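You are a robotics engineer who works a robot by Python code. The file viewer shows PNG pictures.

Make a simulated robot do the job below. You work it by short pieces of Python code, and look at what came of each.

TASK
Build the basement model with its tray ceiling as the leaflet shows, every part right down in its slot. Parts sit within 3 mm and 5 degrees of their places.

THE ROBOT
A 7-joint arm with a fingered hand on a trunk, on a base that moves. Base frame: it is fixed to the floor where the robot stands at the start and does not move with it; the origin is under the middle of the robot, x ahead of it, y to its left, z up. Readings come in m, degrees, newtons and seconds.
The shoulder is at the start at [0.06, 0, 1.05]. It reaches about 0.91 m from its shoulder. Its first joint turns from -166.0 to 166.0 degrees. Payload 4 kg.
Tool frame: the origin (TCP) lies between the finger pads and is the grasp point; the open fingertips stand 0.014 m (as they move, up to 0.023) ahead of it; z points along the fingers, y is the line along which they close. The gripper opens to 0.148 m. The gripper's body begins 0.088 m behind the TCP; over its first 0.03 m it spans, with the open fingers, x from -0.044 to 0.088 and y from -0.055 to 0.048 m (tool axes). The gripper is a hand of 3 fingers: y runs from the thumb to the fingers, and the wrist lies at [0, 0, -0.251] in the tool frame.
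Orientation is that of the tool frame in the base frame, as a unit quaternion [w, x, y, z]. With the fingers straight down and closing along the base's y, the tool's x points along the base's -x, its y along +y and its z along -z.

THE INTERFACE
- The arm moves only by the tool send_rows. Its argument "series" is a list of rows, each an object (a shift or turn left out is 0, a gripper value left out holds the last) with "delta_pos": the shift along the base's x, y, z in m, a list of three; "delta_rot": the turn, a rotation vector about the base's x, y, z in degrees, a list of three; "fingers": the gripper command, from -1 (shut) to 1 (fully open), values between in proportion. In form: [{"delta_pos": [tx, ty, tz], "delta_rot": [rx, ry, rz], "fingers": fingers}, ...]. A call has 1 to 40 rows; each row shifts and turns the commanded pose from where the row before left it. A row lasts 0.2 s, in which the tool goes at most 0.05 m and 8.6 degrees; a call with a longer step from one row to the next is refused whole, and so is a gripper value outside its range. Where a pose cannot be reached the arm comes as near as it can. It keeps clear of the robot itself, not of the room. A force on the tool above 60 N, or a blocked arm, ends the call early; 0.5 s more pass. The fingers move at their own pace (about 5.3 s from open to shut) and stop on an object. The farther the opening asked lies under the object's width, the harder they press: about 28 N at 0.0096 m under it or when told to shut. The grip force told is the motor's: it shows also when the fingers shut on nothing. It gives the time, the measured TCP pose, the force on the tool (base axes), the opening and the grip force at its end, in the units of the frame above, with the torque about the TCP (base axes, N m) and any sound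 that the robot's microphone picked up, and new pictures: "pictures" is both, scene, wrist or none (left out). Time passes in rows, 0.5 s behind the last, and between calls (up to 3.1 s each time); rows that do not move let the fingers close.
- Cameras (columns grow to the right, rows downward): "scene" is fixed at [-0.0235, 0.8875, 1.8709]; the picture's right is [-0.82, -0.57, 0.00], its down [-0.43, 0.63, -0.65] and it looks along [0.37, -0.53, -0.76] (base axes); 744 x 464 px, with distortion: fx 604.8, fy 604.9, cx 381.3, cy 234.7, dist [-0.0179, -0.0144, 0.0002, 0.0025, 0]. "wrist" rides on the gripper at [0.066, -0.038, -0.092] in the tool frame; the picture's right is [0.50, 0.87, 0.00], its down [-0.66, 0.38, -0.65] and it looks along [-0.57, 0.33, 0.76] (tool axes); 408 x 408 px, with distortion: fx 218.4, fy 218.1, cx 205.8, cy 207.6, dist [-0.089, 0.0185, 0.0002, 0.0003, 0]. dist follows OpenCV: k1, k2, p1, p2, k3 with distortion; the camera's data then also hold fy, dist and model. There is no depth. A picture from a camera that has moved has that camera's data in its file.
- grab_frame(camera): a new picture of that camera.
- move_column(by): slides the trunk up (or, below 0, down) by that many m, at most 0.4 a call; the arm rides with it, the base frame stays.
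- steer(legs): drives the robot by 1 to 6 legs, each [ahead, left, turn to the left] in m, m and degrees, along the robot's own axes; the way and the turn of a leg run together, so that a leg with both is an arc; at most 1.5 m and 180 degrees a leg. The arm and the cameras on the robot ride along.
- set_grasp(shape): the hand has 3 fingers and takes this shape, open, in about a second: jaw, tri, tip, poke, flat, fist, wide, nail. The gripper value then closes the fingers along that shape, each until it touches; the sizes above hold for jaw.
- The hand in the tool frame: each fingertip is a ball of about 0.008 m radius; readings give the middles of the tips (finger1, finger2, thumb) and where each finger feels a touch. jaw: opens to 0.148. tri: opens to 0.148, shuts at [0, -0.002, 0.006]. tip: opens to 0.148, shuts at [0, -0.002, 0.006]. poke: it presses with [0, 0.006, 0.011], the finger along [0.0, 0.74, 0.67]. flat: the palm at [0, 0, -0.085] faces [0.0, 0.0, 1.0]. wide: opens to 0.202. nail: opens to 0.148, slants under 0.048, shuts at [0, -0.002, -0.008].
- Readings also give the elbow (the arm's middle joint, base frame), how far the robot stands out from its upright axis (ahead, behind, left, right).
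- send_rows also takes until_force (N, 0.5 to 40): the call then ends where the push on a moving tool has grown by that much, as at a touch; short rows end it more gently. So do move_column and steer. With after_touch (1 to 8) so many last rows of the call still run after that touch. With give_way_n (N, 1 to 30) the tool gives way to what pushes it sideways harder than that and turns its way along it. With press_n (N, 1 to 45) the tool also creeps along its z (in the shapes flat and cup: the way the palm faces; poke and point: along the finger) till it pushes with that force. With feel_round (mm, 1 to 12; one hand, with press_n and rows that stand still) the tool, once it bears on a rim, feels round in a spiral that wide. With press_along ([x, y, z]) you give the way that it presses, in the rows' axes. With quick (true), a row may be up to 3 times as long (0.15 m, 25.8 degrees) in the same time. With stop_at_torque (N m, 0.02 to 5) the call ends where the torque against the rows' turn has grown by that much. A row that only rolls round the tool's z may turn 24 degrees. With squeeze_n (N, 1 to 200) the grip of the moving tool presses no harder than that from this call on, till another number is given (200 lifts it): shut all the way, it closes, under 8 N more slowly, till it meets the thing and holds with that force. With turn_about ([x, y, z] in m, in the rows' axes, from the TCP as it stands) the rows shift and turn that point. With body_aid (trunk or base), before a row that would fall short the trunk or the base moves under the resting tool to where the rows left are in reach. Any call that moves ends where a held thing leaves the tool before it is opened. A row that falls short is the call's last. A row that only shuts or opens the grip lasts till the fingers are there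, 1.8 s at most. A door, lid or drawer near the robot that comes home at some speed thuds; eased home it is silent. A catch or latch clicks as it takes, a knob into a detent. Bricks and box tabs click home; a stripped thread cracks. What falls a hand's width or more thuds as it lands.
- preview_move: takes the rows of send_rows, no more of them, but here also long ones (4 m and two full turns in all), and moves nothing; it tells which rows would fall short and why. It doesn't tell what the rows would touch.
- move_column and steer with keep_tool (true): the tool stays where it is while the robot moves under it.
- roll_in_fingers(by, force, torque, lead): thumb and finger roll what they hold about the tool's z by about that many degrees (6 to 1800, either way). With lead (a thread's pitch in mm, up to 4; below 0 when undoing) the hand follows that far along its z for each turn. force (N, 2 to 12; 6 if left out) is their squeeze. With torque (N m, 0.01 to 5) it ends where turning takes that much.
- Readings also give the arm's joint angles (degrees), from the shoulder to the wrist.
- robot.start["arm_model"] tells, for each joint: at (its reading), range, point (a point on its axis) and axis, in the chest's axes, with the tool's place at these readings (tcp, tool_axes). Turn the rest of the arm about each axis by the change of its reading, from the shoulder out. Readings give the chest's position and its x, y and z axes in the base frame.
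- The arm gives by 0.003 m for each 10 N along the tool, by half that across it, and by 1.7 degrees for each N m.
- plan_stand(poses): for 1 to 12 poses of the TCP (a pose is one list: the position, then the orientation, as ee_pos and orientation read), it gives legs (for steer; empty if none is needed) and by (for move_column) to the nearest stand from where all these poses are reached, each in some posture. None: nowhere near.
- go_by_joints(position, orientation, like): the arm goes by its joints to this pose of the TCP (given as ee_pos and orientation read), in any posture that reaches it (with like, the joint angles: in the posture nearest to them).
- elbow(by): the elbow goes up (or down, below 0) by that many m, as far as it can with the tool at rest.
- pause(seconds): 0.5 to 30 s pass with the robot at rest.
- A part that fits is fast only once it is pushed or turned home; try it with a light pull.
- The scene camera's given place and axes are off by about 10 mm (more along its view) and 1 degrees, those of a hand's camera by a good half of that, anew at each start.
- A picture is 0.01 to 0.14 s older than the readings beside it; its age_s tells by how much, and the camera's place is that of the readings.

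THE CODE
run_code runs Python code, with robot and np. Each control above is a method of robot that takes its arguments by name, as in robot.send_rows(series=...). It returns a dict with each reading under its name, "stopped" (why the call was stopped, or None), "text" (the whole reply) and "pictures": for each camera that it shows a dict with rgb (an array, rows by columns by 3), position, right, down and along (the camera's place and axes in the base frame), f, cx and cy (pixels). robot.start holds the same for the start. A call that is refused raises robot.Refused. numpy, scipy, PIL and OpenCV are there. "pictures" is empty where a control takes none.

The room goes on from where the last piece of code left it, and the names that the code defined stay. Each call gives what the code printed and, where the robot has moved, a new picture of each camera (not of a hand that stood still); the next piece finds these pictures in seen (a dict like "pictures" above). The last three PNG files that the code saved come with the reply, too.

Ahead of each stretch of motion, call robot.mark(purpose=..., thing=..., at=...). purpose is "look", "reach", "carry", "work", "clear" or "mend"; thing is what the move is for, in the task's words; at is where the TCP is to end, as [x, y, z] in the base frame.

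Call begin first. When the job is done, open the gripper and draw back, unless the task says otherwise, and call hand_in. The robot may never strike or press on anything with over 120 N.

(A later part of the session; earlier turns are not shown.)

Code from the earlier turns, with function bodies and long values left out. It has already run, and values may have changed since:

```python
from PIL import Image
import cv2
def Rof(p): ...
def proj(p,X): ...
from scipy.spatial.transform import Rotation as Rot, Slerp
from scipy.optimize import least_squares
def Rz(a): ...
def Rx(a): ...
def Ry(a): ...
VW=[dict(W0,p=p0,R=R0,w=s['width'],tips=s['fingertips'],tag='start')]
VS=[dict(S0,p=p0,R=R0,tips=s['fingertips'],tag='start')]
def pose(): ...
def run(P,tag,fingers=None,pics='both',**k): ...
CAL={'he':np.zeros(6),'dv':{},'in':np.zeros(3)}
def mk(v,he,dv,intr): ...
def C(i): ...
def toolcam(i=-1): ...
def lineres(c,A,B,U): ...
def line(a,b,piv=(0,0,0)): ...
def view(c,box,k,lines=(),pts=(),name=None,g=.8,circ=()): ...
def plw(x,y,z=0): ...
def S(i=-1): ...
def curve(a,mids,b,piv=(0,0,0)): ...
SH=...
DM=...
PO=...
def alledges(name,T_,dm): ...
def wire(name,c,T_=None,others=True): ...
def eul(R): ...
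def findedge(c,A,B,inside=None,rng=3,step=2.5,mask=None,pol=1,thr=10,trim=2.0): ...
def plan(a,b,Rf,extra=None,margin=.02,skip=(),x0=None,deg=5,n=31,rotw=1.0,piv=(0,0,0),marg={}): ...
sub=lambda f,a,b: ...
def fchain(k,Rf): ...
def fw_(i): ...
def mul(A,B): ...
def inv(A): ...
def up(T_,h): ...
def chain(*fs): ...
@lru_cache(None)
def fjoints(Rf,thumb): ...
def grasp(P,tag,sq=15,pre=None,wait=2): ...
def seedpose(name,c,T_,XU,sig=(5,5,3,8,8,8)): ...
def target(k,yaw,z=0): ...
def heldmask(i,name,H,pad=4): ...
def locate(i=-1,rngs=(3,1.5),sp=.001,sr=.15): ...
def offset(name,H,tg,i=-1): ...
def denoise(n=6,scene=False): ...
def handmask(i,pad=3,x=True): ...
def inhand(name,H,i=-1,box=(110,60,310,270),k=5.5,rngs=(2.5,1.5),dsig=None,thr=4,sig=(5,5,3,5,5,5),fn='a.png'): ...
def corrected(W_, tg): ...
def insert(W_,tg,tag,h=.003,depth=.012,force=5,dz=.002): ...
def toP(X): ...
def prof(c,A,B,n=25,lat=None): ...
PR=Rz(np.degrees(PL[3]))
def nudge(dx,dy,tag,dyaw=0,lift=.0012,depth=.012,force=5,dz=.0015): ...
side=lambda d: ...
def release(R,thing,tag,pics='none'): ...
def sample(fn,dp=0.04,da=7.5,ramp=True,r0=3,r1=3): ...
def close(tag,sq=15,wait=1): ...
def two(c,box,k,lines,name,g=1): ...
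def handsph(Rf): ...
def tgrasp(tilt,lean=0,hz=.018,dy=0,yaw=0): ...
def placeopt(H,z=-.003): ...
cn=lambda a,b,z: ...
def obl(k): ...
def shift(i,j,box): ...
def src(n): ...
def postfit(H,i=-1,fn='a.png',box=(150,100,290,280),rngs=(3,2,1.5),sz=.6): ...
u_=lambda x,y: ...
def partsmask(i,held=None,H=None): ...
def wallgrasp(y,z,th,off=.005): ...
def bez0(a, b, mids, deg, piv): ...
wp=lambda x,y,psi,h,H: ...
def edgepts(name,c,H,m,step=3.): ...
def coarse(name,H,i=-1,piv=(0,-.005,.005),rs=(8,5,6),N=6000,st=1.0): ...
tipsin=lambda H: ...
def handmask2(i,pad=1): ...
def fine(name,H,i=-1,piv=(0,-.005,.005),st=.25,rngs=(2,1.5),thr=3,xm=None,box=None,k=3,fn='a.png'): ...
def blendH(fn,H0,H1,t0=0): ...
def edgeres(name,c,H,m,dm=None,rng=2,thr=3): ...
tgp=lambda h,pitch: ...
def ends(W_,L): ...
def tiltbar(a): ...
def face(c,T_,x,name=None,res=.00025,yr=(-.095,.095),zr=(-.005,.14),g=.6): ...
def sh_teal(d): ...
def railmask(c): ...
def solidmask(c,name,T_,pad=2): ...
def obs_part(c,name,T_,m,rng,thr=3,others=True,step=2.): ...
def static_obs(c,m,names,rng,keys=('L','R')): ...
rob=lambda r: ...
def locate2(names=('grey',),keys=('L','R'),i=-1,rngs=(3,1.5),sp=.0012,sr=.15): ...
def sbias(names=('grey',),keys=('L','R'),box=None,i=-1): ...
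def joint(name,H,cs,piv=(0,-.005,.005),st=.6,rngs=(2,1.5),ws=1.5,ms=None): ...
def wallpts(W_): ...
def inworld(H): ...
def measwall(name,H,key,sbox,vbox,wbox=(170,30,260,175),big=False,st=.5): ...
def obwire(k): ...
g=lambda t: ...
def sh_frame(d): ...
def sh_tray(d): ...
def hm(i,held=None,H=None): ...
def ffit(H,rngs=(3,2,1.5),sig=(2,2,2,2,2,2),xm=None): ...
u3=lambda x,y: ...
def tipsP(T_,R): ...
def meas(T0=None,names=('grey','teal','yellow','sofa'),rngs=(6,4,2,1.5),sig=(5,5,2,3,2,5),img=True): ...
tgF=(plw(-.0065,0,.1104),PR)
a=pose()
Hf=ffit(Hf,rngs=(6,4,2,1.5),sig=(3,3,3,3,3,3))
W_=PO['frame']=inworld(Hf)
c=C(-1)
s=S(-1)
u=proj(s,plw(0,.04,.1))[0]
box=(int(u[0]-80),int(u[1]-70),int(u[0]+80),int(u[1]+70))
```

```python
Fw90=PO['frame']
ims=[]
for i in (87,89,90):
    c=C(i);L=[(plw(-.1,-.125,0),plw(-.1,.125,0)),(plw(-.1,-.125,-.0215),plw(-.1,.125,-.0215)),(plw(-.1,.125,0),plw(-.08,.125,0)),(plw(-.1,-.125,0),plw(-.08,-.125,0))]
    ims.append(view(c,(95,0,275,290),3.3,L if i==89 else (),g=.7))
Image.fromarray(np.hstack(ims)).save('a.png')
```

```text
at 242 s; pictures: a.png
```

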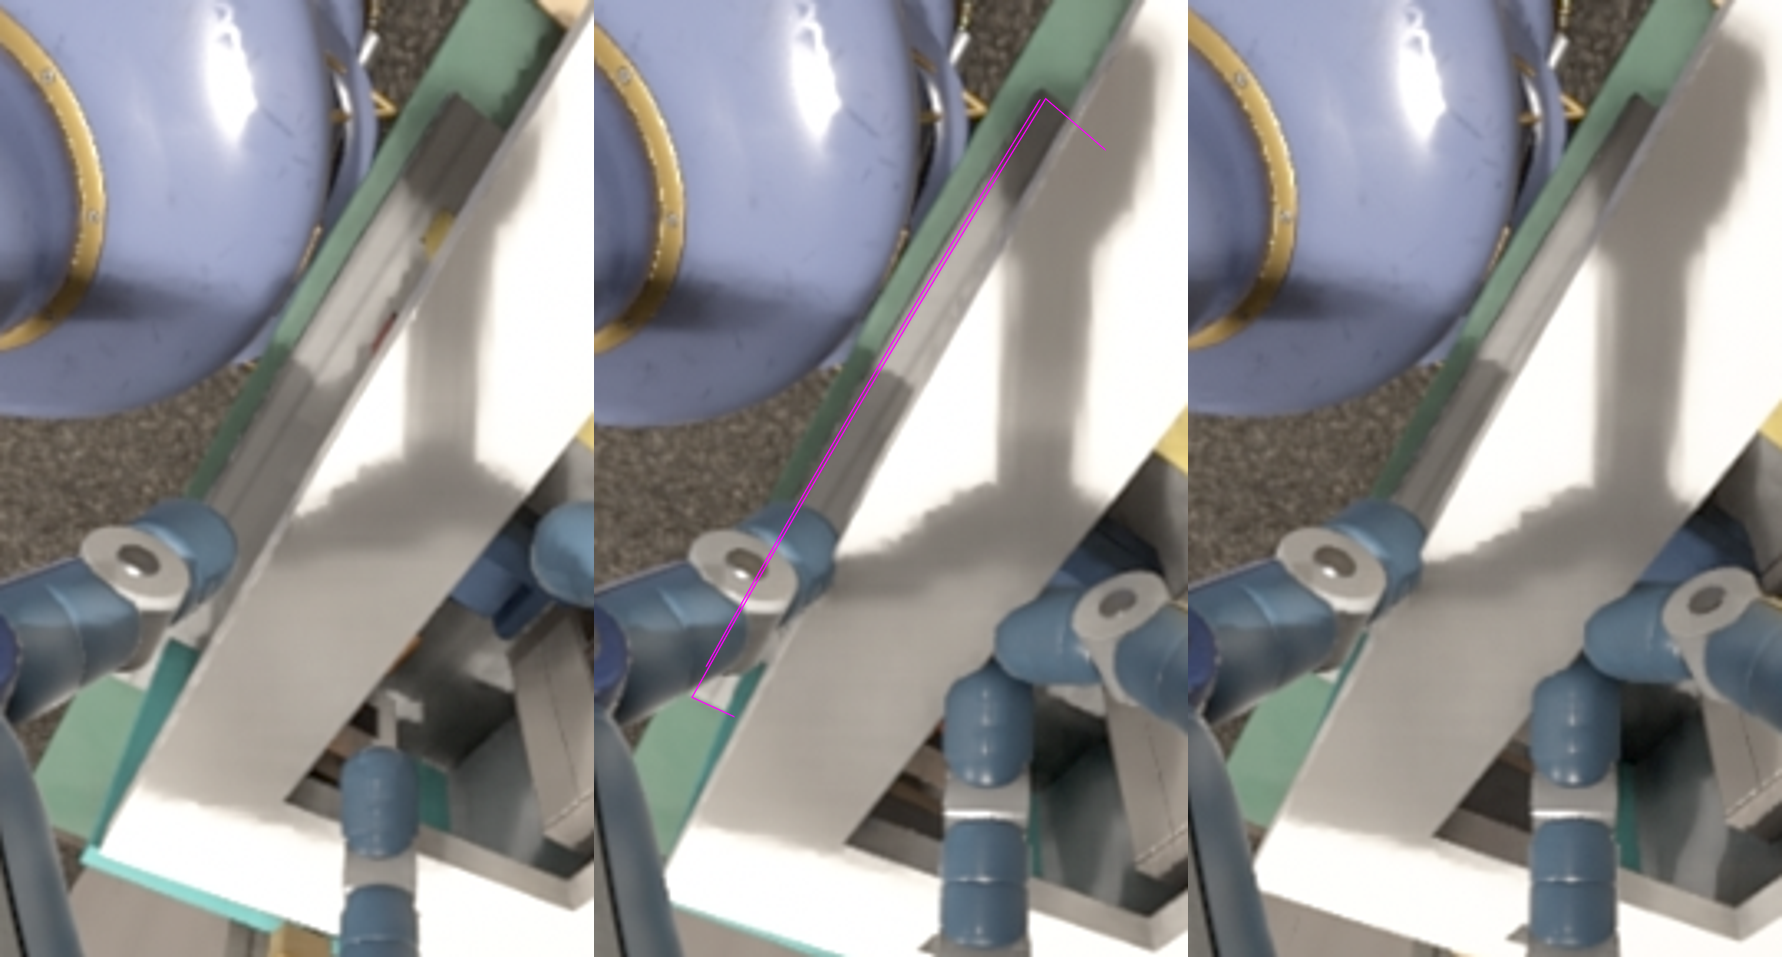

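```python
def stat_cache(i,names,rng):
    return static_obs(C(i),handmask2(i,2),names,rng,())
EB={'w':{},'s':{}}
def bundle(i,si,T0,sigT=(3,3,3,2,2,2),names=('yellow','teal','grey','bar','sofa'),ws=1.,rngs=(2.5,1.5),name='frame',learn=False,quiet=False,sp=1.0,sr=.15):
    i%=len(VW);sg=np.r_[sigT,[sp]*3,[sr]*3];dv0=CAL['dv'].get(i,np.zeros(6));x=np.r_[np.zeros(6),dv0[:3]*1e3,np.degrees(dv0[3:])]
    un=lambda x:((T0[0]+PR@x[:3]*1e-3,Rot.from_rotvec(PR@np.radians(x[3:6])).as_matrix()@T0[1]),mk(VW[i],CAL['he'],np.r_[x[6:9]*1e-3,np.radians(x[9:])],CAL['in']))
    keep=PO[name];cs=S(si);hm=handmask2(i,2)
    for rng in rngs:
        T_,c=un(x);PO[name]=T_
        A,B,U,w=static_obs(c,hm,names,rng,())
        ms=np.zeros(cs['rgb'].shape[:2],'u1')
        for k,v in handsph(.03).items():
            for s_ in v:
                X=c['pt']+c['Rt']@s_[:3];u=proj(cs,X)[0];cv2.circle(ms,(int(u[0]),int(u[1])),int(2.5+cs['f']*s_[3]/((X-cs['position'])@Rof(cs))[2]),1,-1)
        M=[]
        for key,cam,m in(('w',c,hm),('s',cs,ms)):
            o=obs_part(cam,name,T_,m,rng if key=='w' else 1.5);I=np.concatenate([[n]*len(u) for n,u in o]).astype(int)
            M.append((key,I,np.vstack([u for n,u in o]),np.minimum(1,np.sqrt(15/np.bincount(I)[I])),np.array([0 if learn else EB[key].get((name,n),0) for n in I])))
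        def f(x,raw=False):
            T_,c=un(x);a,b=alledges(name,T_,DM[name])
            r=[lineres(c,A,B,U)]+[lineres(c if k=='w' else cs,a[I],b[I],U_)-e for k,I,U_,w_,e in M]
            if raw:return r
            return np.r_[w*rob(r[0]/.35),M[0][3]*rob(r[1]/.35),ws*M[1][3]*rob(r[2]/.35),x/sg]
        r=least_squares(f,x,x_scale=sg);x=r.x
    sd=np.sqrt(np.diag(np.linalg.inv(r.jac.T@r.jac)));T_,c=un(x);CAL['dv'][i]=np.r_[x[6:9]*1e-3,np.radians(x[9:])];PO[name]=keep;rr=f(x,True)
    print(i,name,(toP(T_[0])*1e3).round(2),eul(PR.T@T_[1]),'sd',sd[:6].round(2),'dv',x[6:].round(2),[(len(a),float(np.median(abs(a)).round(2))) for a in rr])
    res={k:{int(n):(int((I==n).sum()),float(np.median(a[I==n]).round(2))) for n in np.unique(I) if (I==n).sum()>3} for (k,I,_,_,_),a in zip(M,rr[1:])}
    if not quiet:print(res)
    return T_,res
flat=(3,3,.2,.03,.03,2)
T86,r86=bundle(86,83,(plw(-.0079,.0457,.1104),PR@Rz(3.2)),flat,ws=0)
T87,r87=bundle(87,84,(plw(-.0079,.0457,.1104),PR@Rz(3.2)),flat,ws=0)
T88,r88=bundle(88,84,T87,flat,ws=0)
T89,r89=bundle(89,85,(plw(-.0127,.0444,.1104),PR@Rz(3.3)),flat,ws=0,rngs=(4,2.5,1.5))
T90,r90=bundle(90,86,Fw90,ws=0)
```

```text
86 frame [ -7.83  43.91 110.62] [0.01 0.01 3.3 ] sd [0.07 0.08 0.07 0.03 0.03 0.05] dv [ 0.88 -2.08 -0.73  0.01  0.06  0.02] [(456, 0.34), (590, 0.1), (268, 0.69)]
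{'w': {6: (24, 0.06), 7: (69, -0.07), 16: (92, 0.1), 17: (108, -0.07), 19: (97, 0.04), 26: (56, -0.1), 27: (57, 0.19), 31: (11, -0.1), 37: (57, -0.09), 39: (4, 0.03), 67: (4, -0.07)}, 's': {4: (13, 1.42), 5: (22, -0.41), 7: (22, -0.24), 16: (16, -0.01), 17: (19, -0.21), 19: (17, 0.05), 26: (10, -0.71), 27: (9, -0.61), 37: (16, -0.69), 73: (20, -1.02), 86: (34, -1.12), 87: (36, -0.99)}}
87 frame [ -8.2   45.73 111.02] [-0.08  0.01  3.23] sd [0.13 0.05 0.12 0.03 0.03 0.05] dv [-0.45 -0.41 -0.31 -0.23  0.16 -0.01] [(315, 0.47), (678, 0.16), (222, 0.24)]
{'w': {4: (73, 0.06), 5: (85, 0.17), 7: (83, -0.23), 16: (31, -0.13), 17: (29, -0.1), 19: (18, 0.0), 26: (27, 0.07), 27: (30, 0.16), 28: (8, 0.14), 29: (8, -1.32), 31: (7, 0.16), 37: (50, 0.65), 73: (62, -0.12), 75: (13, -0.18), 76: (25, -0.06), 77: (22, 0.48), 84: (7, 0.31), 85: (9, -0.05), 87: (29, 0.02), 100: (7, -0.16), 101: (6, 0.12), 103: (12, 0.26), 112: (8, -0.79), 113: (6, -0.16)}, 's': {4: (10, 0.16), 5: (8, -0.47), 7: (8, -0.16), 16: (13, 0.1), 17: (22, -0.17), 19: (22, 0.02), 37: (8, -0.16), 73: (20, -0.31), 86: (36, -0.47), 87: (36, -0.31)}}
88 frame [ -8.39  45.69 111.1 ] [-0.12  0.01  3.24] sd [0.18 0.06 0.11 0.03 0.03 0.07] dv [ 0.18 -1.14  0.4  -0.18  0.13  0.01] [(276, 0.48), (652, 0.18), (216, 0.25)]
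{'w': {4: (65, 0.04), 5: (84, 0.05), 7: (83, -0.33), 16: (28, -0.14), 17: (29, -0.14), 19: (17, 0.05), 26: (28, -0.01), 27: (31, 0.11), 28: (8, 0.15), 29: (7, -0.82), 31: (8, 0.06), 37: (54, 0.53), 44: (4, -0.48), 73: (66, -0.2), 75: (14, -0.09), 76: (28, -0.06), 77: (26, 0.46), 87: (20, 0.09), 100: (6, -0.06), 101: (6, 0.48), 103: (13, 0.29), 112: (6, -0.51)}, 's': {4: (7, -0.0), 5: (6, -0.39), 7: (7, -0.12), 16: (13, 0.18), 17: (22, -0.12), 19: (22, 0.07), 37: (9, -0.31), 73: (20, -0.33), 86: (36, -0.49), 87: (36, -0.32)}}
89 frame [-11.35  43.22 111.06] [-0.07  0.    3.48] sd [0.11 0.04 0.12 0.03 0.03 0.05] dv [ 1.21 -1.16 -0.42 -0.17  0.15 -0.08] [(287, 0.36), (594, 0.18), (220, 0.41)]
{'w': {4: (22, 0.13), 5: (70, -0.18), 7: (61, -0.26), 16: (25, -0.14), 17: (42, 0.02), 19: (32, -0.03), 26: (26, 0.07), 27: (30, 0.18), 28: (7, 0.09), 29: (7, -0.62), 31: (5, 0.11), 37: (49, 0.75), 73: (68, -0.16), 75: (15, -0.09), 76: (27, 0.02), 77: (20, 1.31), 84: (8, 0.33), 85: (5, -0.25), 87: (24, 0.05), 100: (5, 0.1), 101: (4, 0.83), 103: (13, 0.3), 112: (10, -0.33)}, 's': {4: (9, 1.38), 5: (8, -0.57), 7: (6, -0.45), 16: (18, -0.18), 17: (22, -0.38), 19: (22, -0.35), 37: (9, -0.4), 73: (20, -0.44), 86: (32, -0.58), 87: (36, -0.45)}}
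90 frame [-14.5   42.69 130.36] [1.   1.35 2.97] sd [0.23 0.05 0.27 0.09 0.1  0.05] dv [ 0.8  -0.1   0.83 -0.33  0.35 -0.23] [(194, 0.23), (593, 0.16), (234, 0.44)]
{'w': {4: (20, 0.04), 5: (66, -0.02), 7: (58, -0.38), 16: (37, -0.09), 17: (40, 0.1), 19: (33, 0.11), 26: (26, -0.14), 27: (30, 0.13), 28: (7, 0.28), 29: (7, -0.8), 31: (5, -0.06), 37: (49, 0.21), 73: (67, -0.15), 75: (14, -0.07), 76: (26, -0.03), 77: (25, -0.01), 84: (8, 0.24), 85: (5, -0.34), 87: (23, 0.05), 100: (4, 0.28), 103: (13, 0.38), 112: (10, -0.37), 113: (4, 0.18)}, 's': {4: (8, 1.57), 5: (7, -0.65), 7: (7, -0.6), 16: (19, -0.07), 17: (22, -0.35), 19: (22, -0.25), 37: (9, -0.74), 73: (20, -0.44), 86: (36, -0.64), 87: (36, -0.5)}}
at 242 s; pictures: none, as the robot has not moved
```

```python
import copy,time
SAVE=dict(PO=copy.deepcopy(PO),CAL=copy.deepcopy(CAL),DM=copy.deepcopy(DM))
CAL['dv'][86]=np.r_[.0006,0,0,0,0,0]
FP={84:(plw(-.0178,.1076,.1104),PR@Rz(.6)@Ry(-.9)@Rx(-8.6)),85:(plw(-.0175,.1076,.1106),PR@Rz(.4)@Rx(-2.7)),87:T87,89:T89,90:T90}
fo={84:84,85:85,86:87,87:87,88:87,89:89,90:90}
walls=('yellow','teal','grey')
def BA(views,FP,fo,flat=(87,89),rngs=(3,2,1.5),quiet=False):
    fk_=list(FP);nv=len(views)
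    W0={k:SAVE['PO'][k] for k in walls};he0=SAVE['CAL']['he'];in0=SAVE['CAL']['in'];dm0=SAVE['DM']['frame']
    sg=np.r_[np.tile([.8,.8,.8,.12,.12,.12],nv),np.concatenate([[3,3,.2,.03,.03,2] if k in flat else [3,3,3,2,2,2] for k in fk_]),np.tile([.5,.5,.15,.2],3),[.5]*3,[.2]*3,[.002,.5,.5],[.4,.4,.2,.4,.4,.3,.2,.2]]
    x=np.zeros(len(sg))
    for j,i in enumerate(views):
        d=CAL['dv'].get(i,np.zeros(6));x[6*j:6*j+6]=np.r_[d[:3]*1e3,np.degrees(d[3:])]
    mv=lambda T0,v:(T0[0]+PR@v[:3]*1e-3,Rot.from_rotvec(PR@np.radians(v[3:6])).as_matrix()@T0[1])
    def un(x):
        o=6*nv;F={k:mv(FP[k],x[o+6*j:o+6*j+6]) for j,k in enumerate(fk_)};o+=6*len(fk_)
        Wl={k:mv(W0[k],np.r_[x[o+4*j:o+4*j+3],0,0,x[o+4*j+3]]) for j,k in enumerate(walls)};o+=12
        he=he0+np.r_[x[o:o+3]*1e-3,np.radians(x[o+3:o+6])];intr=np.array(in0)+x[o+6:o+9];dm=dm0.copy();dm[:8]+=x[o+9:]*1e-3
        dv={i:np.r_[x[6*j:6*j+3]*1e-3,np.radians(x[6*j+3:6*j+6])] for j,i in enumerate(views)}
        return F,Wl,he,intr,dm,dv
    for rng in rngs:
        F,Wl,he,intr,dm,dv=un(x);PO.update(Wl);DM['frame']=dm;M=[]
        for i in views:
            c=mk(VW[i],he,dv[i],intr);hm=handmask2(i,3);PO['frame']=F[fo[i]]
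            for k in walls+('frame',):
                A,B=alledges(k,PO[k],DM[k]);o=[(n,u) for n,u in obs_part(c,k,PO[k],hm,rng) if len(u) and min(toP(A[n])[2],toP(B[n])[2])>(.105 if k!='frame' else 0)]
                if o:
                    I=np.concatenate([[n]*len(u) for n,u in o]).astype(int);M.append((i,k,I,np.vstack([u for n,u in o]),np.minimum(1,np.sqrt(12/np.bincount(I)[I]))))
        E0={k:alledges(k,(np.zeros(3),np.eye(3)),DM[k]) for k in walls}
        def f(x,raw=False):
            F,Wl,he,intr,dm,dv=un(x);cs={i:mk(VW[i],he,dv[i],intr) for i in views};E=dict(E0,frame=alledges('frame',(np.zeros(3),np.eye(3)),dm));r=[]
            for i,k,I,U,w in M:
                T_=F[fo[i]] if k=='frame' else Wl[k];r.append(lineres(cs[i],E[k][0][I]@T_[1].T+T_[0],E[k][1][I]@T_[1].T+T_[0],U))
            return r if raw else np.r_[np.concatenate([rob(a/.35)*m[4] for a,m in zip(r,M)]),x/sg]
        x=least_squares(f,x,x_scale=sg,max_nfev=15).x
    F,Wl,he,intr,dm,dv=un(x);PO.update(Wl);DM['frame']=dm;CAL['he']=he;CAL['in']=intr;CAL['dv'].update(dv)
    if not quiet:
        print([(m[0],m[1],len(a),float(np.median(abs(a)).round(2))) for a,m in zip(f(x,True),M)])
        print('dv',x[:6*nv].reshape(-1,6).round(2));print('cal',x[-17:].round(3))
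    for k,T_ in {**F,**Wl}.items():print(k,(toP(T_[0])*1e3).round(2),eul(PR.T@T_[1]))
    return F
t=time.time();FP=BA(list(range(84,91)),FP,fo);print(time.time()-t)
def tabc(k):
    b=max(SH[k](DM[k]),key=lambda b:b[1,2]);return PO[k][0]+PO[k][1]@np.r_[b.mean(0)[:2],b[1,2]],b[1]-b[0]
for k in('yellow','teal'):print(k,toP(tabc(k)[0])*1e3,tabc(k)[1]*1e3)
ims=[]
for i,k in((84,'teal'),(87,'teal'),(88,'teal'),(89,'teal'),(84,'yellow'),(85,'yellow'),(89,'yellow'),(90,'yellow')):
    c=C(i);PO['frame']=FP[fo[i]];u=proj(c,tabc(k)[0]-[0,0,.005])[0].astype(int);ims.append(view(c,(u[0]-28,u[1]-28,u[0]+28,u[1]+28),7,wire(k,c)+wire('frame',c)))
Image.fromarray(np.vstack([np.hstack(ims[:4]),np.hstack(ims[4:])])).save('a.png')
```

```text
[(84, 'yellow', 149, 0.26), (84, 'teal', 97, 0.16), (84, 'grey', 5, 0.07), (84, 'frame', 734, 0.12), (85, 'yellow', 199, 0.34), (85, 'teal', 76, 0.12), (85, 'grey', 35, 0.18), (85, 'frame', 625, 0.1), (86, 'yellow', 14, 0.05), (86, 'teal', 93, 0.2), (86, 'grey', 9, 0.16), (86, 'frame', 574, 0.15), (87, 'yellow', 54, 0.33), (87, 'teal', 64, 0.12), (87, 'grey', 1, 0.29), (87, 'frame', 665, 0.11), (88, 'yellow', 24, 0.3), (88, 'teal', 57, 0.17), (88, 'frame', 632, 0.12), (89, 'yellow', 124, 0.22), (89, 'teal', 44, 0.37), (89, 'frame', 585, 0.12), (90, 'yellow', 122, 0.2), (90, 'teal', 2, 0.2), (90, 'frame', 580, 0.1)]
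dv [[ 0.35 -0.65 -0.48 -0.03  0.04  0.02]
 [ 0.69 -0.81 -1.03  0.12  0.03  0.01]
 [ 0.07  0.73  0.18  0.03  0.06  0.03]
 [-0.82  0.26 -0.25 -0.01 -0.03  0.03]
 [ 0.03 -0.42  0.5   0.01 -0.02  0.04]
 [ 0.63 -0.51 -0.09  0.   -0.01 -0.06]
 [ 0.42  0.36  0.87 -0.14 -0.03 -0.04]]
cal [-0.376  0.462  0.175 -0.112 -0.043 -0.049  0.003  0.222 -0.044 -0.307
 -0.102  0.283  0.179  0.103 -0.024 -0.213 -0.04 ]
84 [-17.56 107.03 109.63] [-8.58 -0.51  0.56]
85 [-17.47 107.1  110.37] [-2.6  -0.11  0.46]
87 [ -8.2   45.6  111.03] [-0.06  0.01  3.27]
89 [-11.6   43.03 111.29] [-0.09  0.01  3.49]
90 [-14.48  42.48 130.39] [1.14 1.04 3.16]
yellow [ 0.83 94.6  -8.24] [ 0.    0.   90.04]
teal [  0.16 -94.33  -8.33] [ 0.    0.   90.17]
grey [67.24 -0.16 -8.55] [ 0.    0.   -0.03]
44.33210873603821
yellow [ -6.1685  94.6    124.0193] [ 9.3748 19.9132 13.4614]
teal [ -6.8734 -94.3498 124.7508] [ 9.3921 19.7181 14.2833]
at 242 s; pictures: a.png
```

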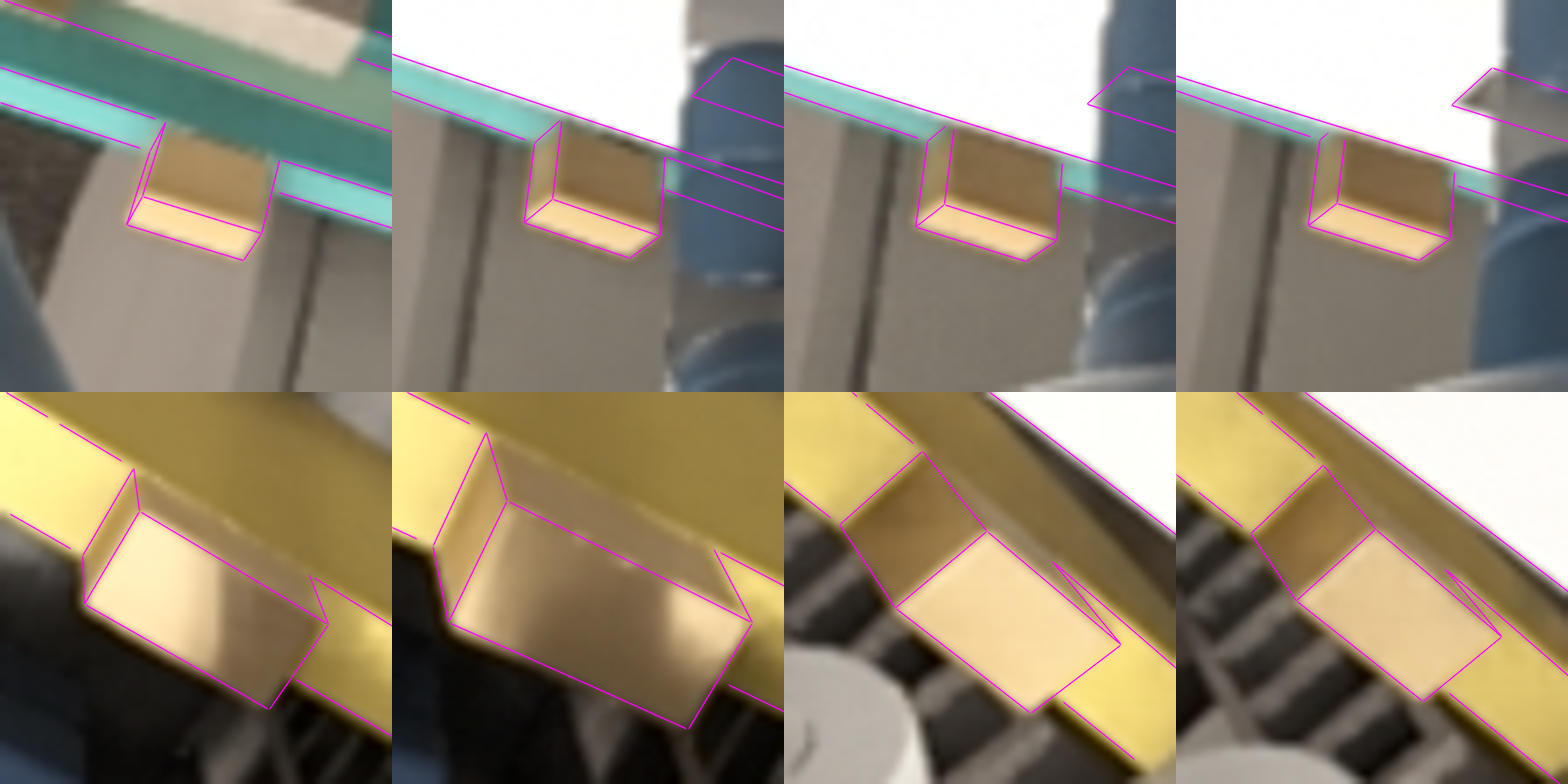

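```python
tgF=(plw(-.0065,.0001,.111),PR@Rz(-.2))
PO['frame']=W_=FP[90];c=C(-1);Hf=mul(inv((c['pt'],c['Rt'])),W_);tipsin(Hf)
hv=(tgF[0]+[0,0,.0175],tgF[1]@Rx(-.5))
a=pose();b=corrected(W_,hv);print((b[0]-a[0])@PR*1e3,(c['pt']-a[0])@PR*1e3)
P=sample(curve(a,[(a[0]+b[0])/2+[0,0,.005]],b),dp=.007,da=1.)
r=run(P,'frame over tabs')
denoise(2,True)
Hf=ffit(Hf,rngs=(6,4,2,1.5),sig=(3,3,3,3,3,3))
W_=PO['frame']=inworld(Hf);print(toP(W_[0])*1e3,eul(PR.T@W_[1]))
c=C(-1);two(c,(358,85,408,150),12,sum([wire(n,c) for n in ('frame','yellow')],[]),'a.png')
s=S(-1);u=proj(s,plw(0,.02,.1))[0];box=(int(u[0]-80),int(u[1]-70),int(u[0]+80),int(u[1]+70))
two(s,box,5,sum([wire(n,s) for n in ('frame','yellow','teal','grey','post')],[]),'b.png')
```

```text
tips in part [[-44.8, 11.6, 8.6], [-44.5, -5.4, 9.4], [-90.0, 2.9, 6.5]]
[  7.8842 -39.0362  -2.9324] [1.0535 1.2424 1.2596]
| frame over tabs W91 S87 time: 243.5; ee_pos: [0.3979, 0.0687, 0.9358]; orientation: [0.009, 0.726, 0.687, -0.014]; ft_force: [-0.5, -0.6, -1.0]; ft_torque: [0.02, 0.08, 0.0]; width: 0.0398; grip_force: 14.6; fingertips: [[0.008, 0.0066, 0.0029], [-0.009, 0.0068, 0.0025], [-0.0004, -0.0386, 0.0054]]; touch: [[0.0075, 0.0012, 0.0029], [-0.0091, 0.0003, 0.0029], [0.0004, -0.0337, 0.0055]]; joint angles: [-10.8, -22.2, -2.6, 108.8, -2.7, 94.1, 11.3]; joints allow a turn about the tool's z of: [150.0, -240.0]
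frame d [ 0.01 -0.08 -0.01 -0.03 -0.02  0.02] sd [0.02 0.03 0.03 0.03 0.02 0.02] n [(477, np.float64(0.11))] dims 
[-0.0037  0.0513  0.0115] [-178.69    0.31   90.33]
tips in part [[-44.8, 11.6, 8.6], [-44.5, -5.4, 9.4], [-89.9, 2.9, 6.5]]
[ -4.8443   0.8585 127.7965] [-0.52  0.06 -0.09]
at 244 s; pictures: scene, wrist, a.png, b.png
```

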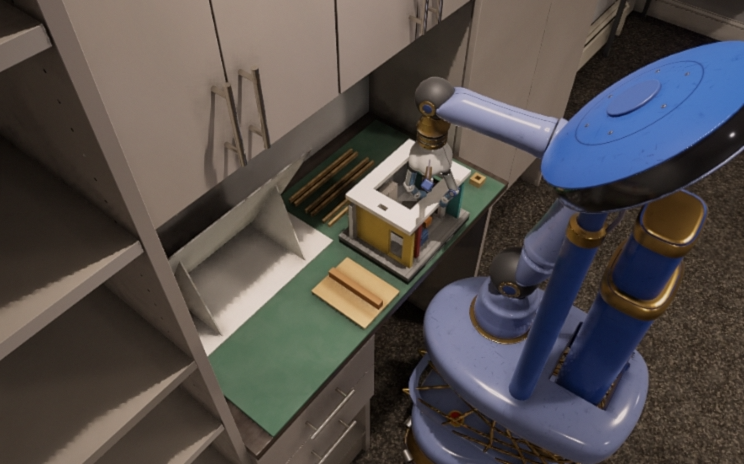

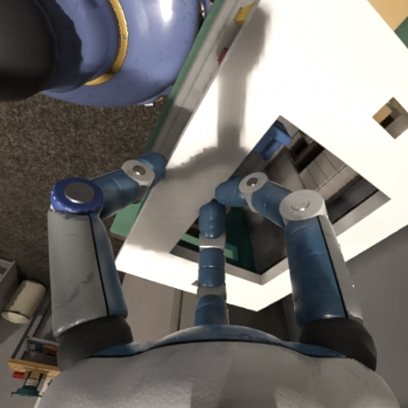

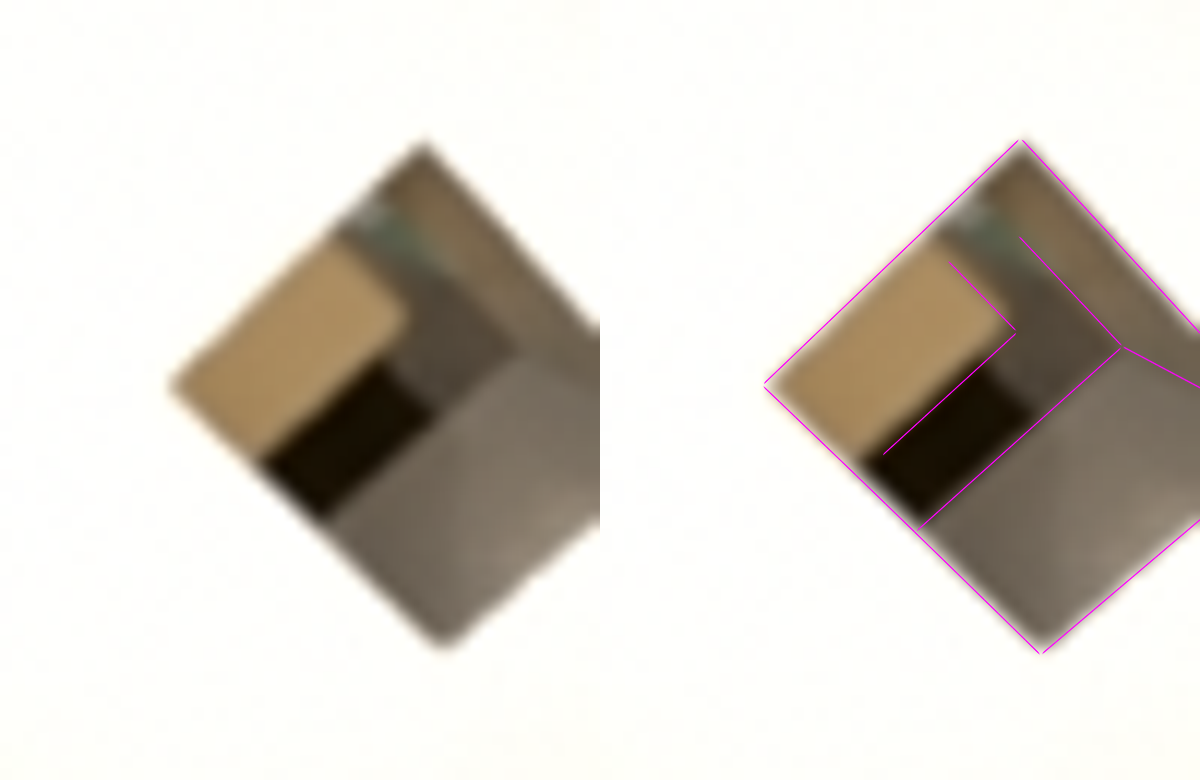

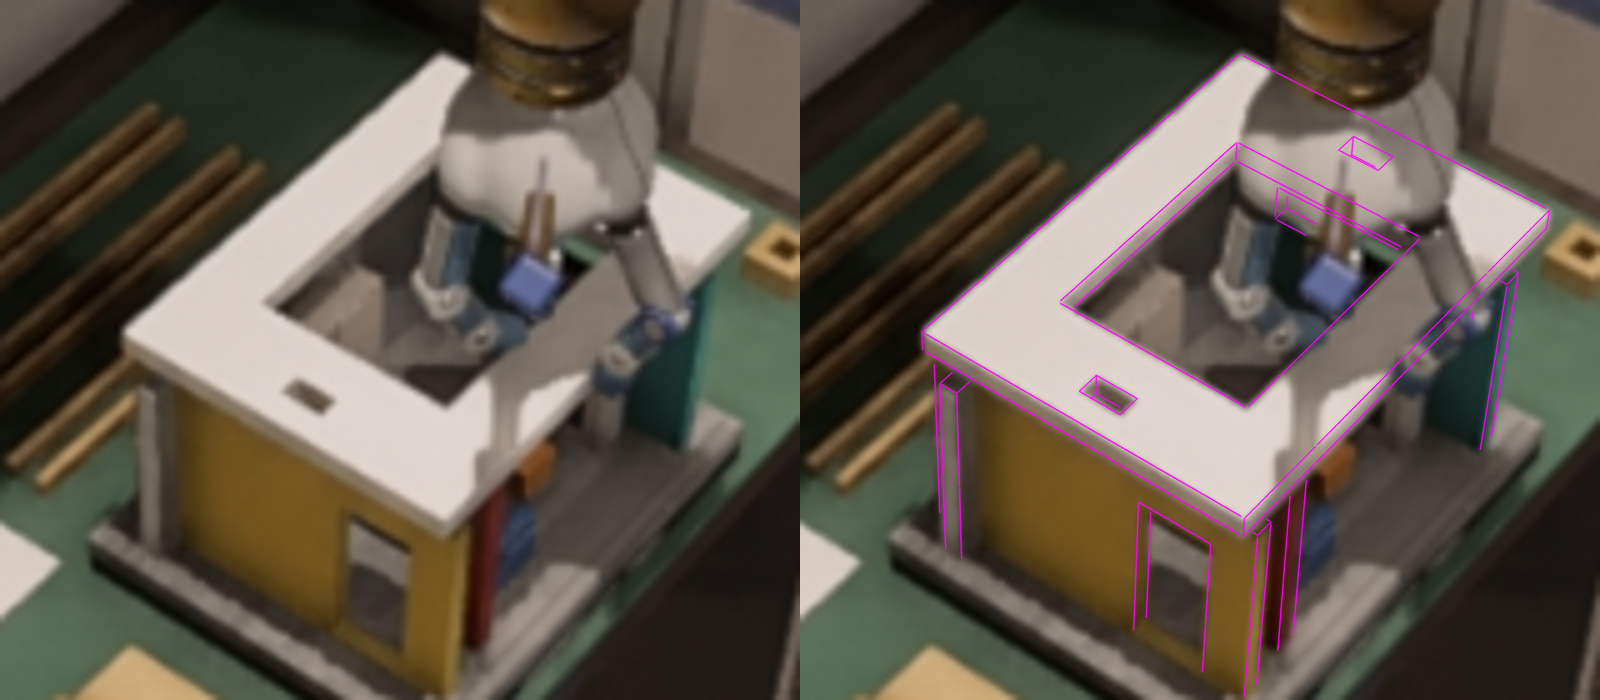

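```python
def sres(i,si,T_,name='frame'):
    cs=S(si);c=C(i);keep=PO[name];PO[name]=T_
    ms=np.zeros(cs['rgb'].shape[:2],'u1')
    for k,v in handsph(.03).items():
        for s_ in v:
            X=c['pt']+c['Rt']@s_[:3];u=proj(cs,X)[0];cv2.circle(ms,(int(u[0]),int(u[1])),int(2.5+cs['f']*s_[3]/((X-cs['position'])@Rof(cs))[2]),1,-1)
    a,b=alledges(name,T_,DM[name]);o={n:round(float(np.median(lineres(cs,a[n],b[n],u))),2) for n,u in obs_part(cs,name,T_,ms,1.5) if len(u)>5};PO[name]=keep;return o
rs=[sres(87,84,FP[87]),sres(89,85,FP[89]),sres(90,86,FP[90])]
for o in rs+[sres(91,87,W_)]:print(o)
EB['s']={('frame',n):float(np.median([o[n] for o in rs if n in o])) for n in set().union(*rs)}
for ws,names in((0,('yellow','teal','post','sofa')),(1,('yellow',)),(1,('yellow','teal','post','sofa'))):
    CAL['dv'][91]=np.zeros(6);T91,_=bundle(91,87,W_,names=names,ws=ws,quiet=True,sr=.06)
PO['frame']=T91
c=C(-1);two(c,(105,0,330,290),3.6,sum([wire(n,c) for n in ('frame','yellow','teal','post','sofa')],[]),'a.png',g=.7)
two(c,(358,85,408,150),12,sum([wire(n,c) for n in ('frame','yellow')],[]),'b.png')
```

```text
{4: 0.23, 5: -0.63, 7: -0.17, 16: 0.07, 17: -0.28, 19: 0.01, 37: -0.09, 73: -0.42, 86: -0.55, 87: -0.46}
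{4: 1.4, 5: -0.61, 7: -0.38, 16: -0.15, 17: -0.43, 19: -0.31, 37: -0.61, 73: -0.63, 86: -0.72, 87: -0.67}
{5: -0.6, 7: -0.61, 16: -0.19, 17: -0.51, 19: -0.36, 37: -0.76, 73: -0.68, 86: -0.83, 87: -0.79}
{4: 0.23, 5: -0.78, 7: -0.44, 16: -0.22, 17: -0.38, 19: -0.26, 37: -0.23, 73: -0.16, 86: -0.23, 87: -0.26}
91 frame [ -4.48  -0.43 126.24] [-0.52  0.14  0.01] sd [0.15 0.14 0.19 0.06 0.07 0.06] dv [ 0.22 -1.35 -1.52 -0.02  0.05  0.05] [(89, 0.35), (597, 0.12), (221, 0.32)]
91 frame [ -5.65   0.58 128.81] [-0.47  0.04 -0.12] sd [0.14 0.08 0.18 0.06 0.06 0.06] dv [-0.88 -0.18  0.99  0.03 -0.04 -0.06] [(12, 1.06), (597, 0.12), (222, 0.1)]
91 frame [ -4.62  -0.54 126.79] [-0.4   0.12 -0.  ] sd [0.12 0.12 0.18 0.05 0.06 0.05] dv [ 0.08 -1.46 -0.99  0.1   0.02  0.04] [(87, 0.41), (597, 0.12), (222, 0.19)]
at 244 s; pictures: a.png, b.png
```

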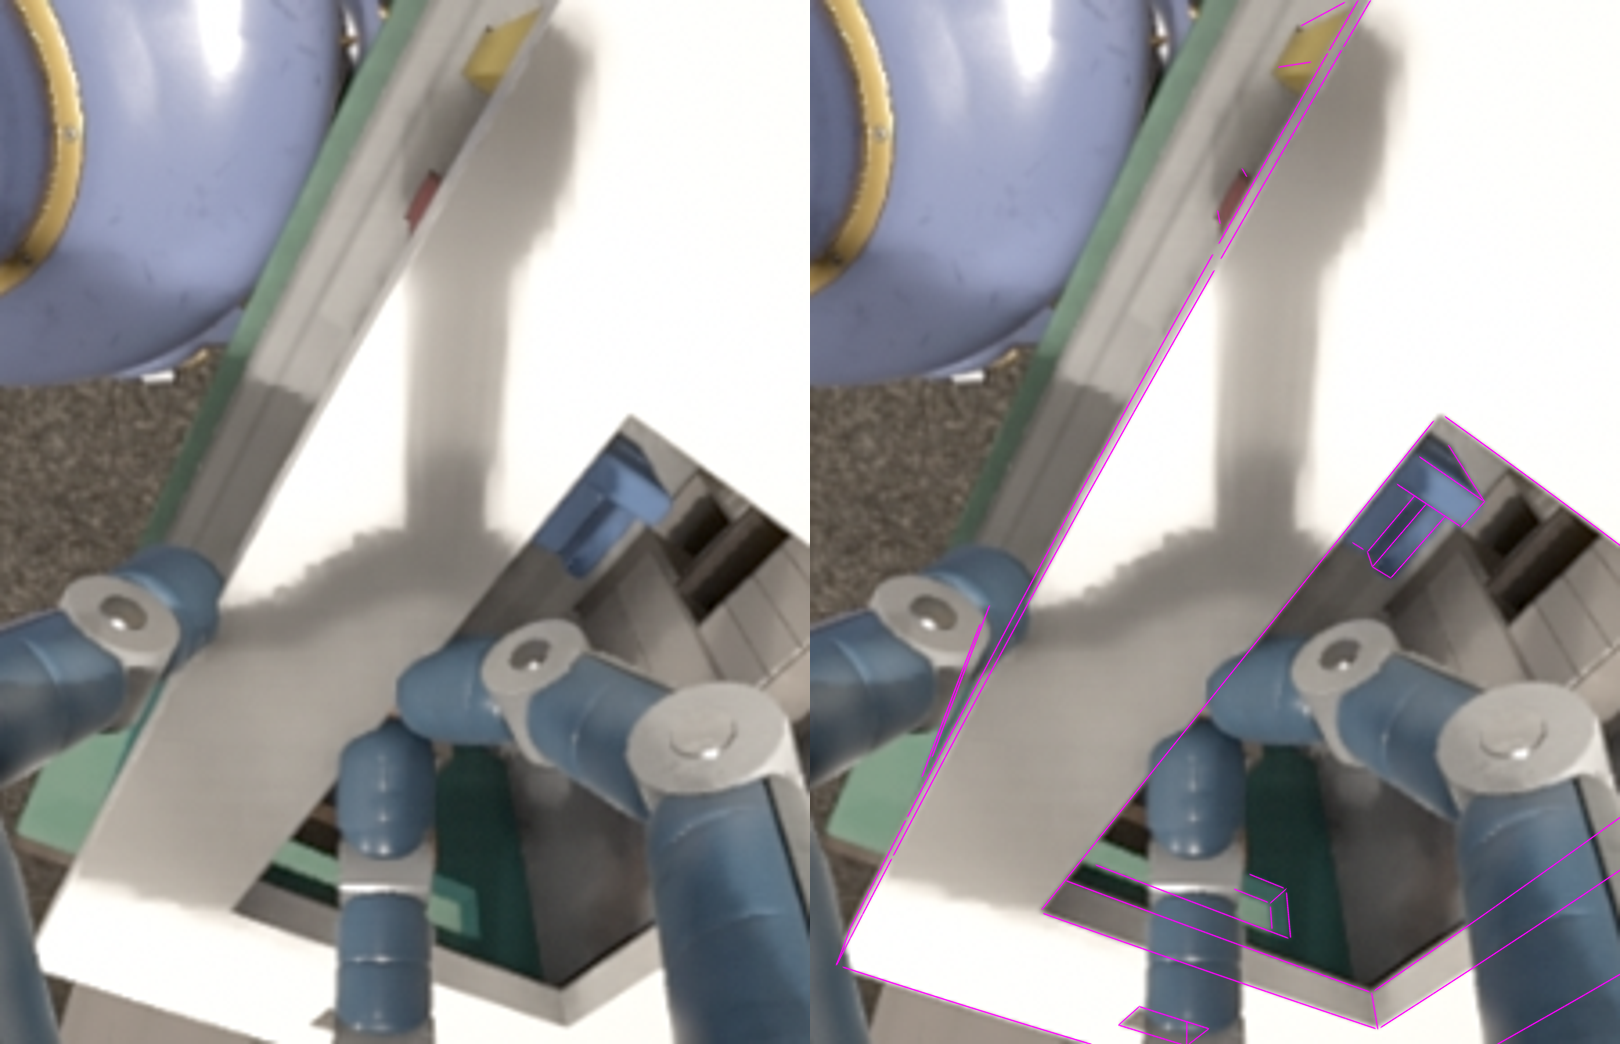

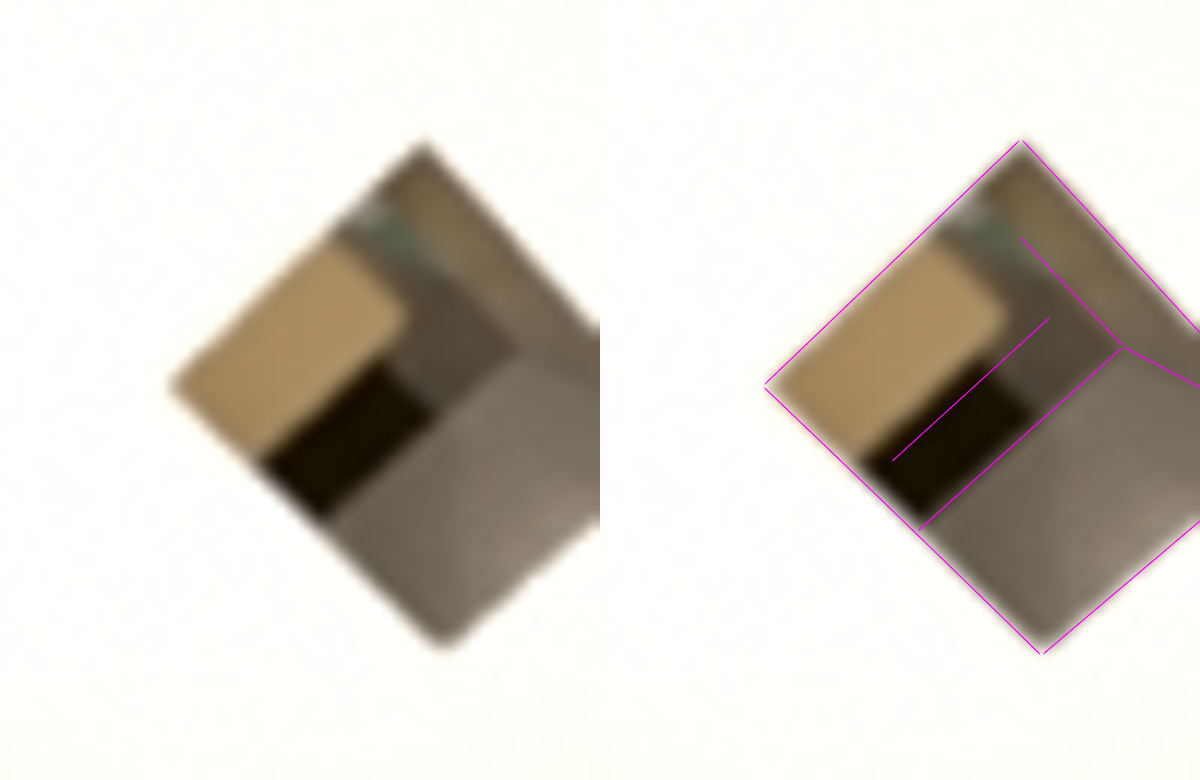

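```python
def tabedges():
    p,d=tabc('yellow');hx,hy=d[1]/2,d[0]/2
    return [(p+PR@[hx,-.001,0],p+PR@[hx,hy,0]),(p+PR@[hx-.0065,hy,0],p+PR@[hx,hy,0])]
def tabres(c,rng=2.5):
    return [lineres(c,A,B,findedge(c,A,B,None,rng,1.,None,0,4)).round(2) for A,B in tabedges()]
for i in (89,90):print(i,tabres(C(i)))
def tabloc(i,si,H,rng=3):
    i%=len(VW);x=np.zeros(6);cs=S(si);sg=np.array([1,1,1,.06,.06,.06])
    cam=lambda x:mk(VW[i],CAL['he'],np.r_[x[:3]*1e-3,np.radians(x[3:])],CAL['in'])
    for rg in(rng,1.5):
        c=cam(x);T_=mul((c['pt'],c['Rt']),H);PO['frame']=T_
        TU=[(A,B,findedge(c,A,B,None,rg,1.,None,0,4)) for A,B in tabedges()]
        ms=np.zeros(cs['rgb'].shape[:2],'u1')
        for k,v in handsph(.03).items():
            for s_ in v:
                X=c['pt']+c['Rt']@s_[:3];u=proj(cs,X)[0];cv2.circle(ms,(int(u[0]),int(u[1])),int(2.5+cs['f']*s_[3]/((X-cs['position'])@Rof(cs))[2]),1,-1)
        o=[(n,u) for n,u in obs_part(cs,'frame',T_,ms,1.5) if n in(5,7,16,17,19,73,86,87)];I=np.concatenate([[n]*len(u) for n,u in o]).astype(int);U=np.vstack([u for n,u in o]);e=np.array([EB['s'][('frame',n)] for n in I]);w=np.minimum(1,np.sqrt(8/np.bincount(I)[I]))
        def f(x,raw=False):
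            c=cam(x);a,b=alledges('frame',mul((c['pt'],c['Rt']),H),DM['frame'])
            r=[np.concatenate([lineres(c,A,B,u) for A,B,u in TU]),lineres(cs,a[I],b[I],U)-e]
            return r if raw else np.r_[rob(r[0]/.4),w*rob(r[1]/.35),x/sg]
        r=least_squares(f,x,x_scale=sg);x=r.x
    CAL['dv'][i]=np.r_[x[:3]*1e-3,np.radians(x[3:])];c=C(i);T_=PO['frame']=mul((c['pt'],c['Rt']),H)
    print('dv',x.round(2),'sd',np.sqrt(np.diag(np.linalg.inv(r.jac.T@r.jac))).round(2),[(len(a),float(np.median(abs(a)).round(2))) for a in f(x,True)]);print('frame',(toP(T_[0])*1e3).round(2),eul(PR.T@T_[1]),'bias',((c['pt']-VW[i]['p'])@PR*1e3).round(2))
    for k,s_ in(('yellow',1),('teal',-1)):print(k,'hole - tab top',((T_[0]+T_[1]@[0,s_*DM['frame'][5],0]-tabc(k)[0])@PR*1e3).round(2))
    return T_
W_=tabloc(91,87,Hf)
c=C(-1);two(c,(358,85,408,150),12,sum([wire(n,c) for n in ('frame',)],[])+tabedges(),'b.png')
print(sres(91,87,W_))
for i in range(84,92):print(i,((C(i)['pt']-VW[i]['p'])@PR*1e3).round(2))
```

```text
89 [array([-0.89, -0.7 , -0.58, -0.6 , -0.6 , -0.53]), array([0.4 , 0.47, 0.56, 0.79])]
90 [array([-0.64, -0.52, -0.51, -0.55, -0.59]), array([0.49, 0.53, 0.47, 0.36])]
dv [-0.45 -0.25  1.15  0.04 -0.03 -0.08] sd [0.19 0.08 0.24 0.06 0.06 0.05] [(15, 0.15), (163, 0.09)]
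frame [ -5.27   0.52 128.96] [-0.48  0.04 -0.16] bias [-1.08  0.56  1.25]
yellow hole - tab top [1.16 0.49 4.15]
teal hole - tab top [1.33 0.3  5.  ]
{4: 0.7, 5: -0.9, 7: -0.5, 16: -0.32, 17: -0.51, 19: -0.42, 37: -0.66, 73: -0.66, 86: -0.72, 87: -0.75}
84 [-0.   -0.7  -0.99]
85 [ 0.37  0.15 -1.59]
86 [-0.45  1.73  0.12]
87 [-0.41  0.35  0.24]
88 [-0.17  0.08  0.92]
89 [1.01 0.07 0.14]
90 [1.05 1.24 1.26]
91 [-1.08  0.56  1.25]
at 244 s; pictures: b.png
```

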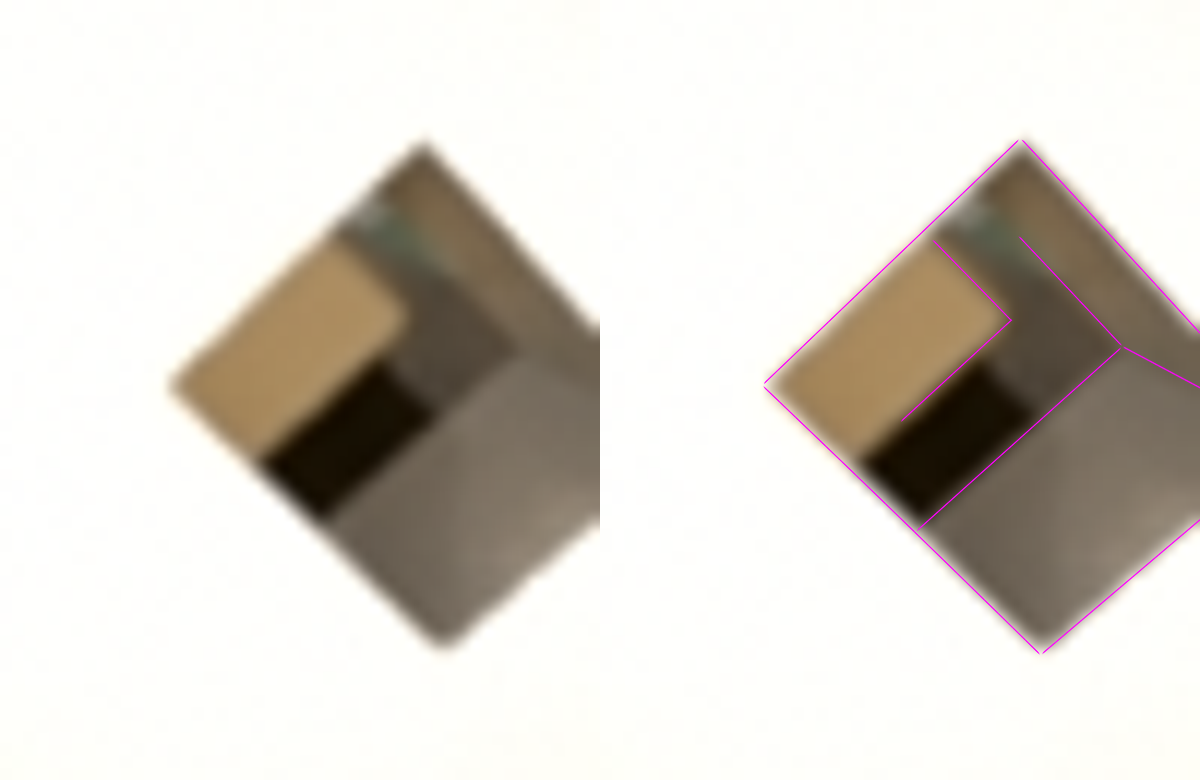

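```python
a=pose();b=(a[0]+PR@[-.0009,-.0003,-.003],a[1])
r=run(sample(line(a,b),dp=.0017,ramp=False),'frame near tabs',until_force=3)
denoise(2,True)
Hf=ffit(Hf,rngs=(3,2,1.5),sig=(3,3,3,3,3,3))
W_=tabloc(-1,len(VS)-1,Hf,rng=4)
c=C(-1);two(c,(358,85,408,150),12,sum([wire(n,c) for n in ('frame',)],[])+tabedges(),'b.png')
```

```text
| frame near tabs W92 S88 time: 244.4; ee_pos: [0.3953, 0.0676, 0.9333]; orientation: [0.009, 0.726, 0.687, -0.014]; ft_force: [0.8, -0.3, -1.8]; ft_torque: [-0.01, 0.09, 0.02]; width: 0.0391; grip_force: 14.4; fingertips: [[0.008, 0.0066, 0.0029], [-0.0102, 0.0069, 0.0028], [-0.0004, -0.0386, 0.0054]]; touch: [[0.0082, 0.0009, 0.0026], [-0.0086, 0.0017, 0.0025], [-0.0005, -0.0342, 0.0061]]; joint angles: [-10.7, -22.6, -2.7, 109.6, -2.8, 93.6, 11.2]; joints allow a turn about the tool's z of: [150.0, -240.0]
frame d [-0.41 -0.08  0.85  0.56  0.42  0.28] sd [0.02 0.03 0.03 0.03 0.02 0.02] n [(497, np.float64(0.12))] dims 
[-0.0041  0.0513  0.0124] [-178.27   -0.26   90.62]
tips in part [[-44.8, 11.9, 8.9], [-44.3, -6.3, 9.6], [-89.9, 2.9, 6.5]]
dv [ 0.38  0.34  0.67  0.02 -0.01 -0.04] sd [0.19 0.09 0.24 0.06 0.06 0.05] [(15, 0.11), (163, 0.07)]
frame [ -6.56  -0.86 125.33] [-0.06  0.56 -0.41] bias [0.24 0.81 0.92]
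yellow hole - tab top [ 0.28 -0.89  1.21]
teal hole - tab top [-0.36 -1.09  0.68]
at 244 s; pictures: scene, wrist, b.png
```

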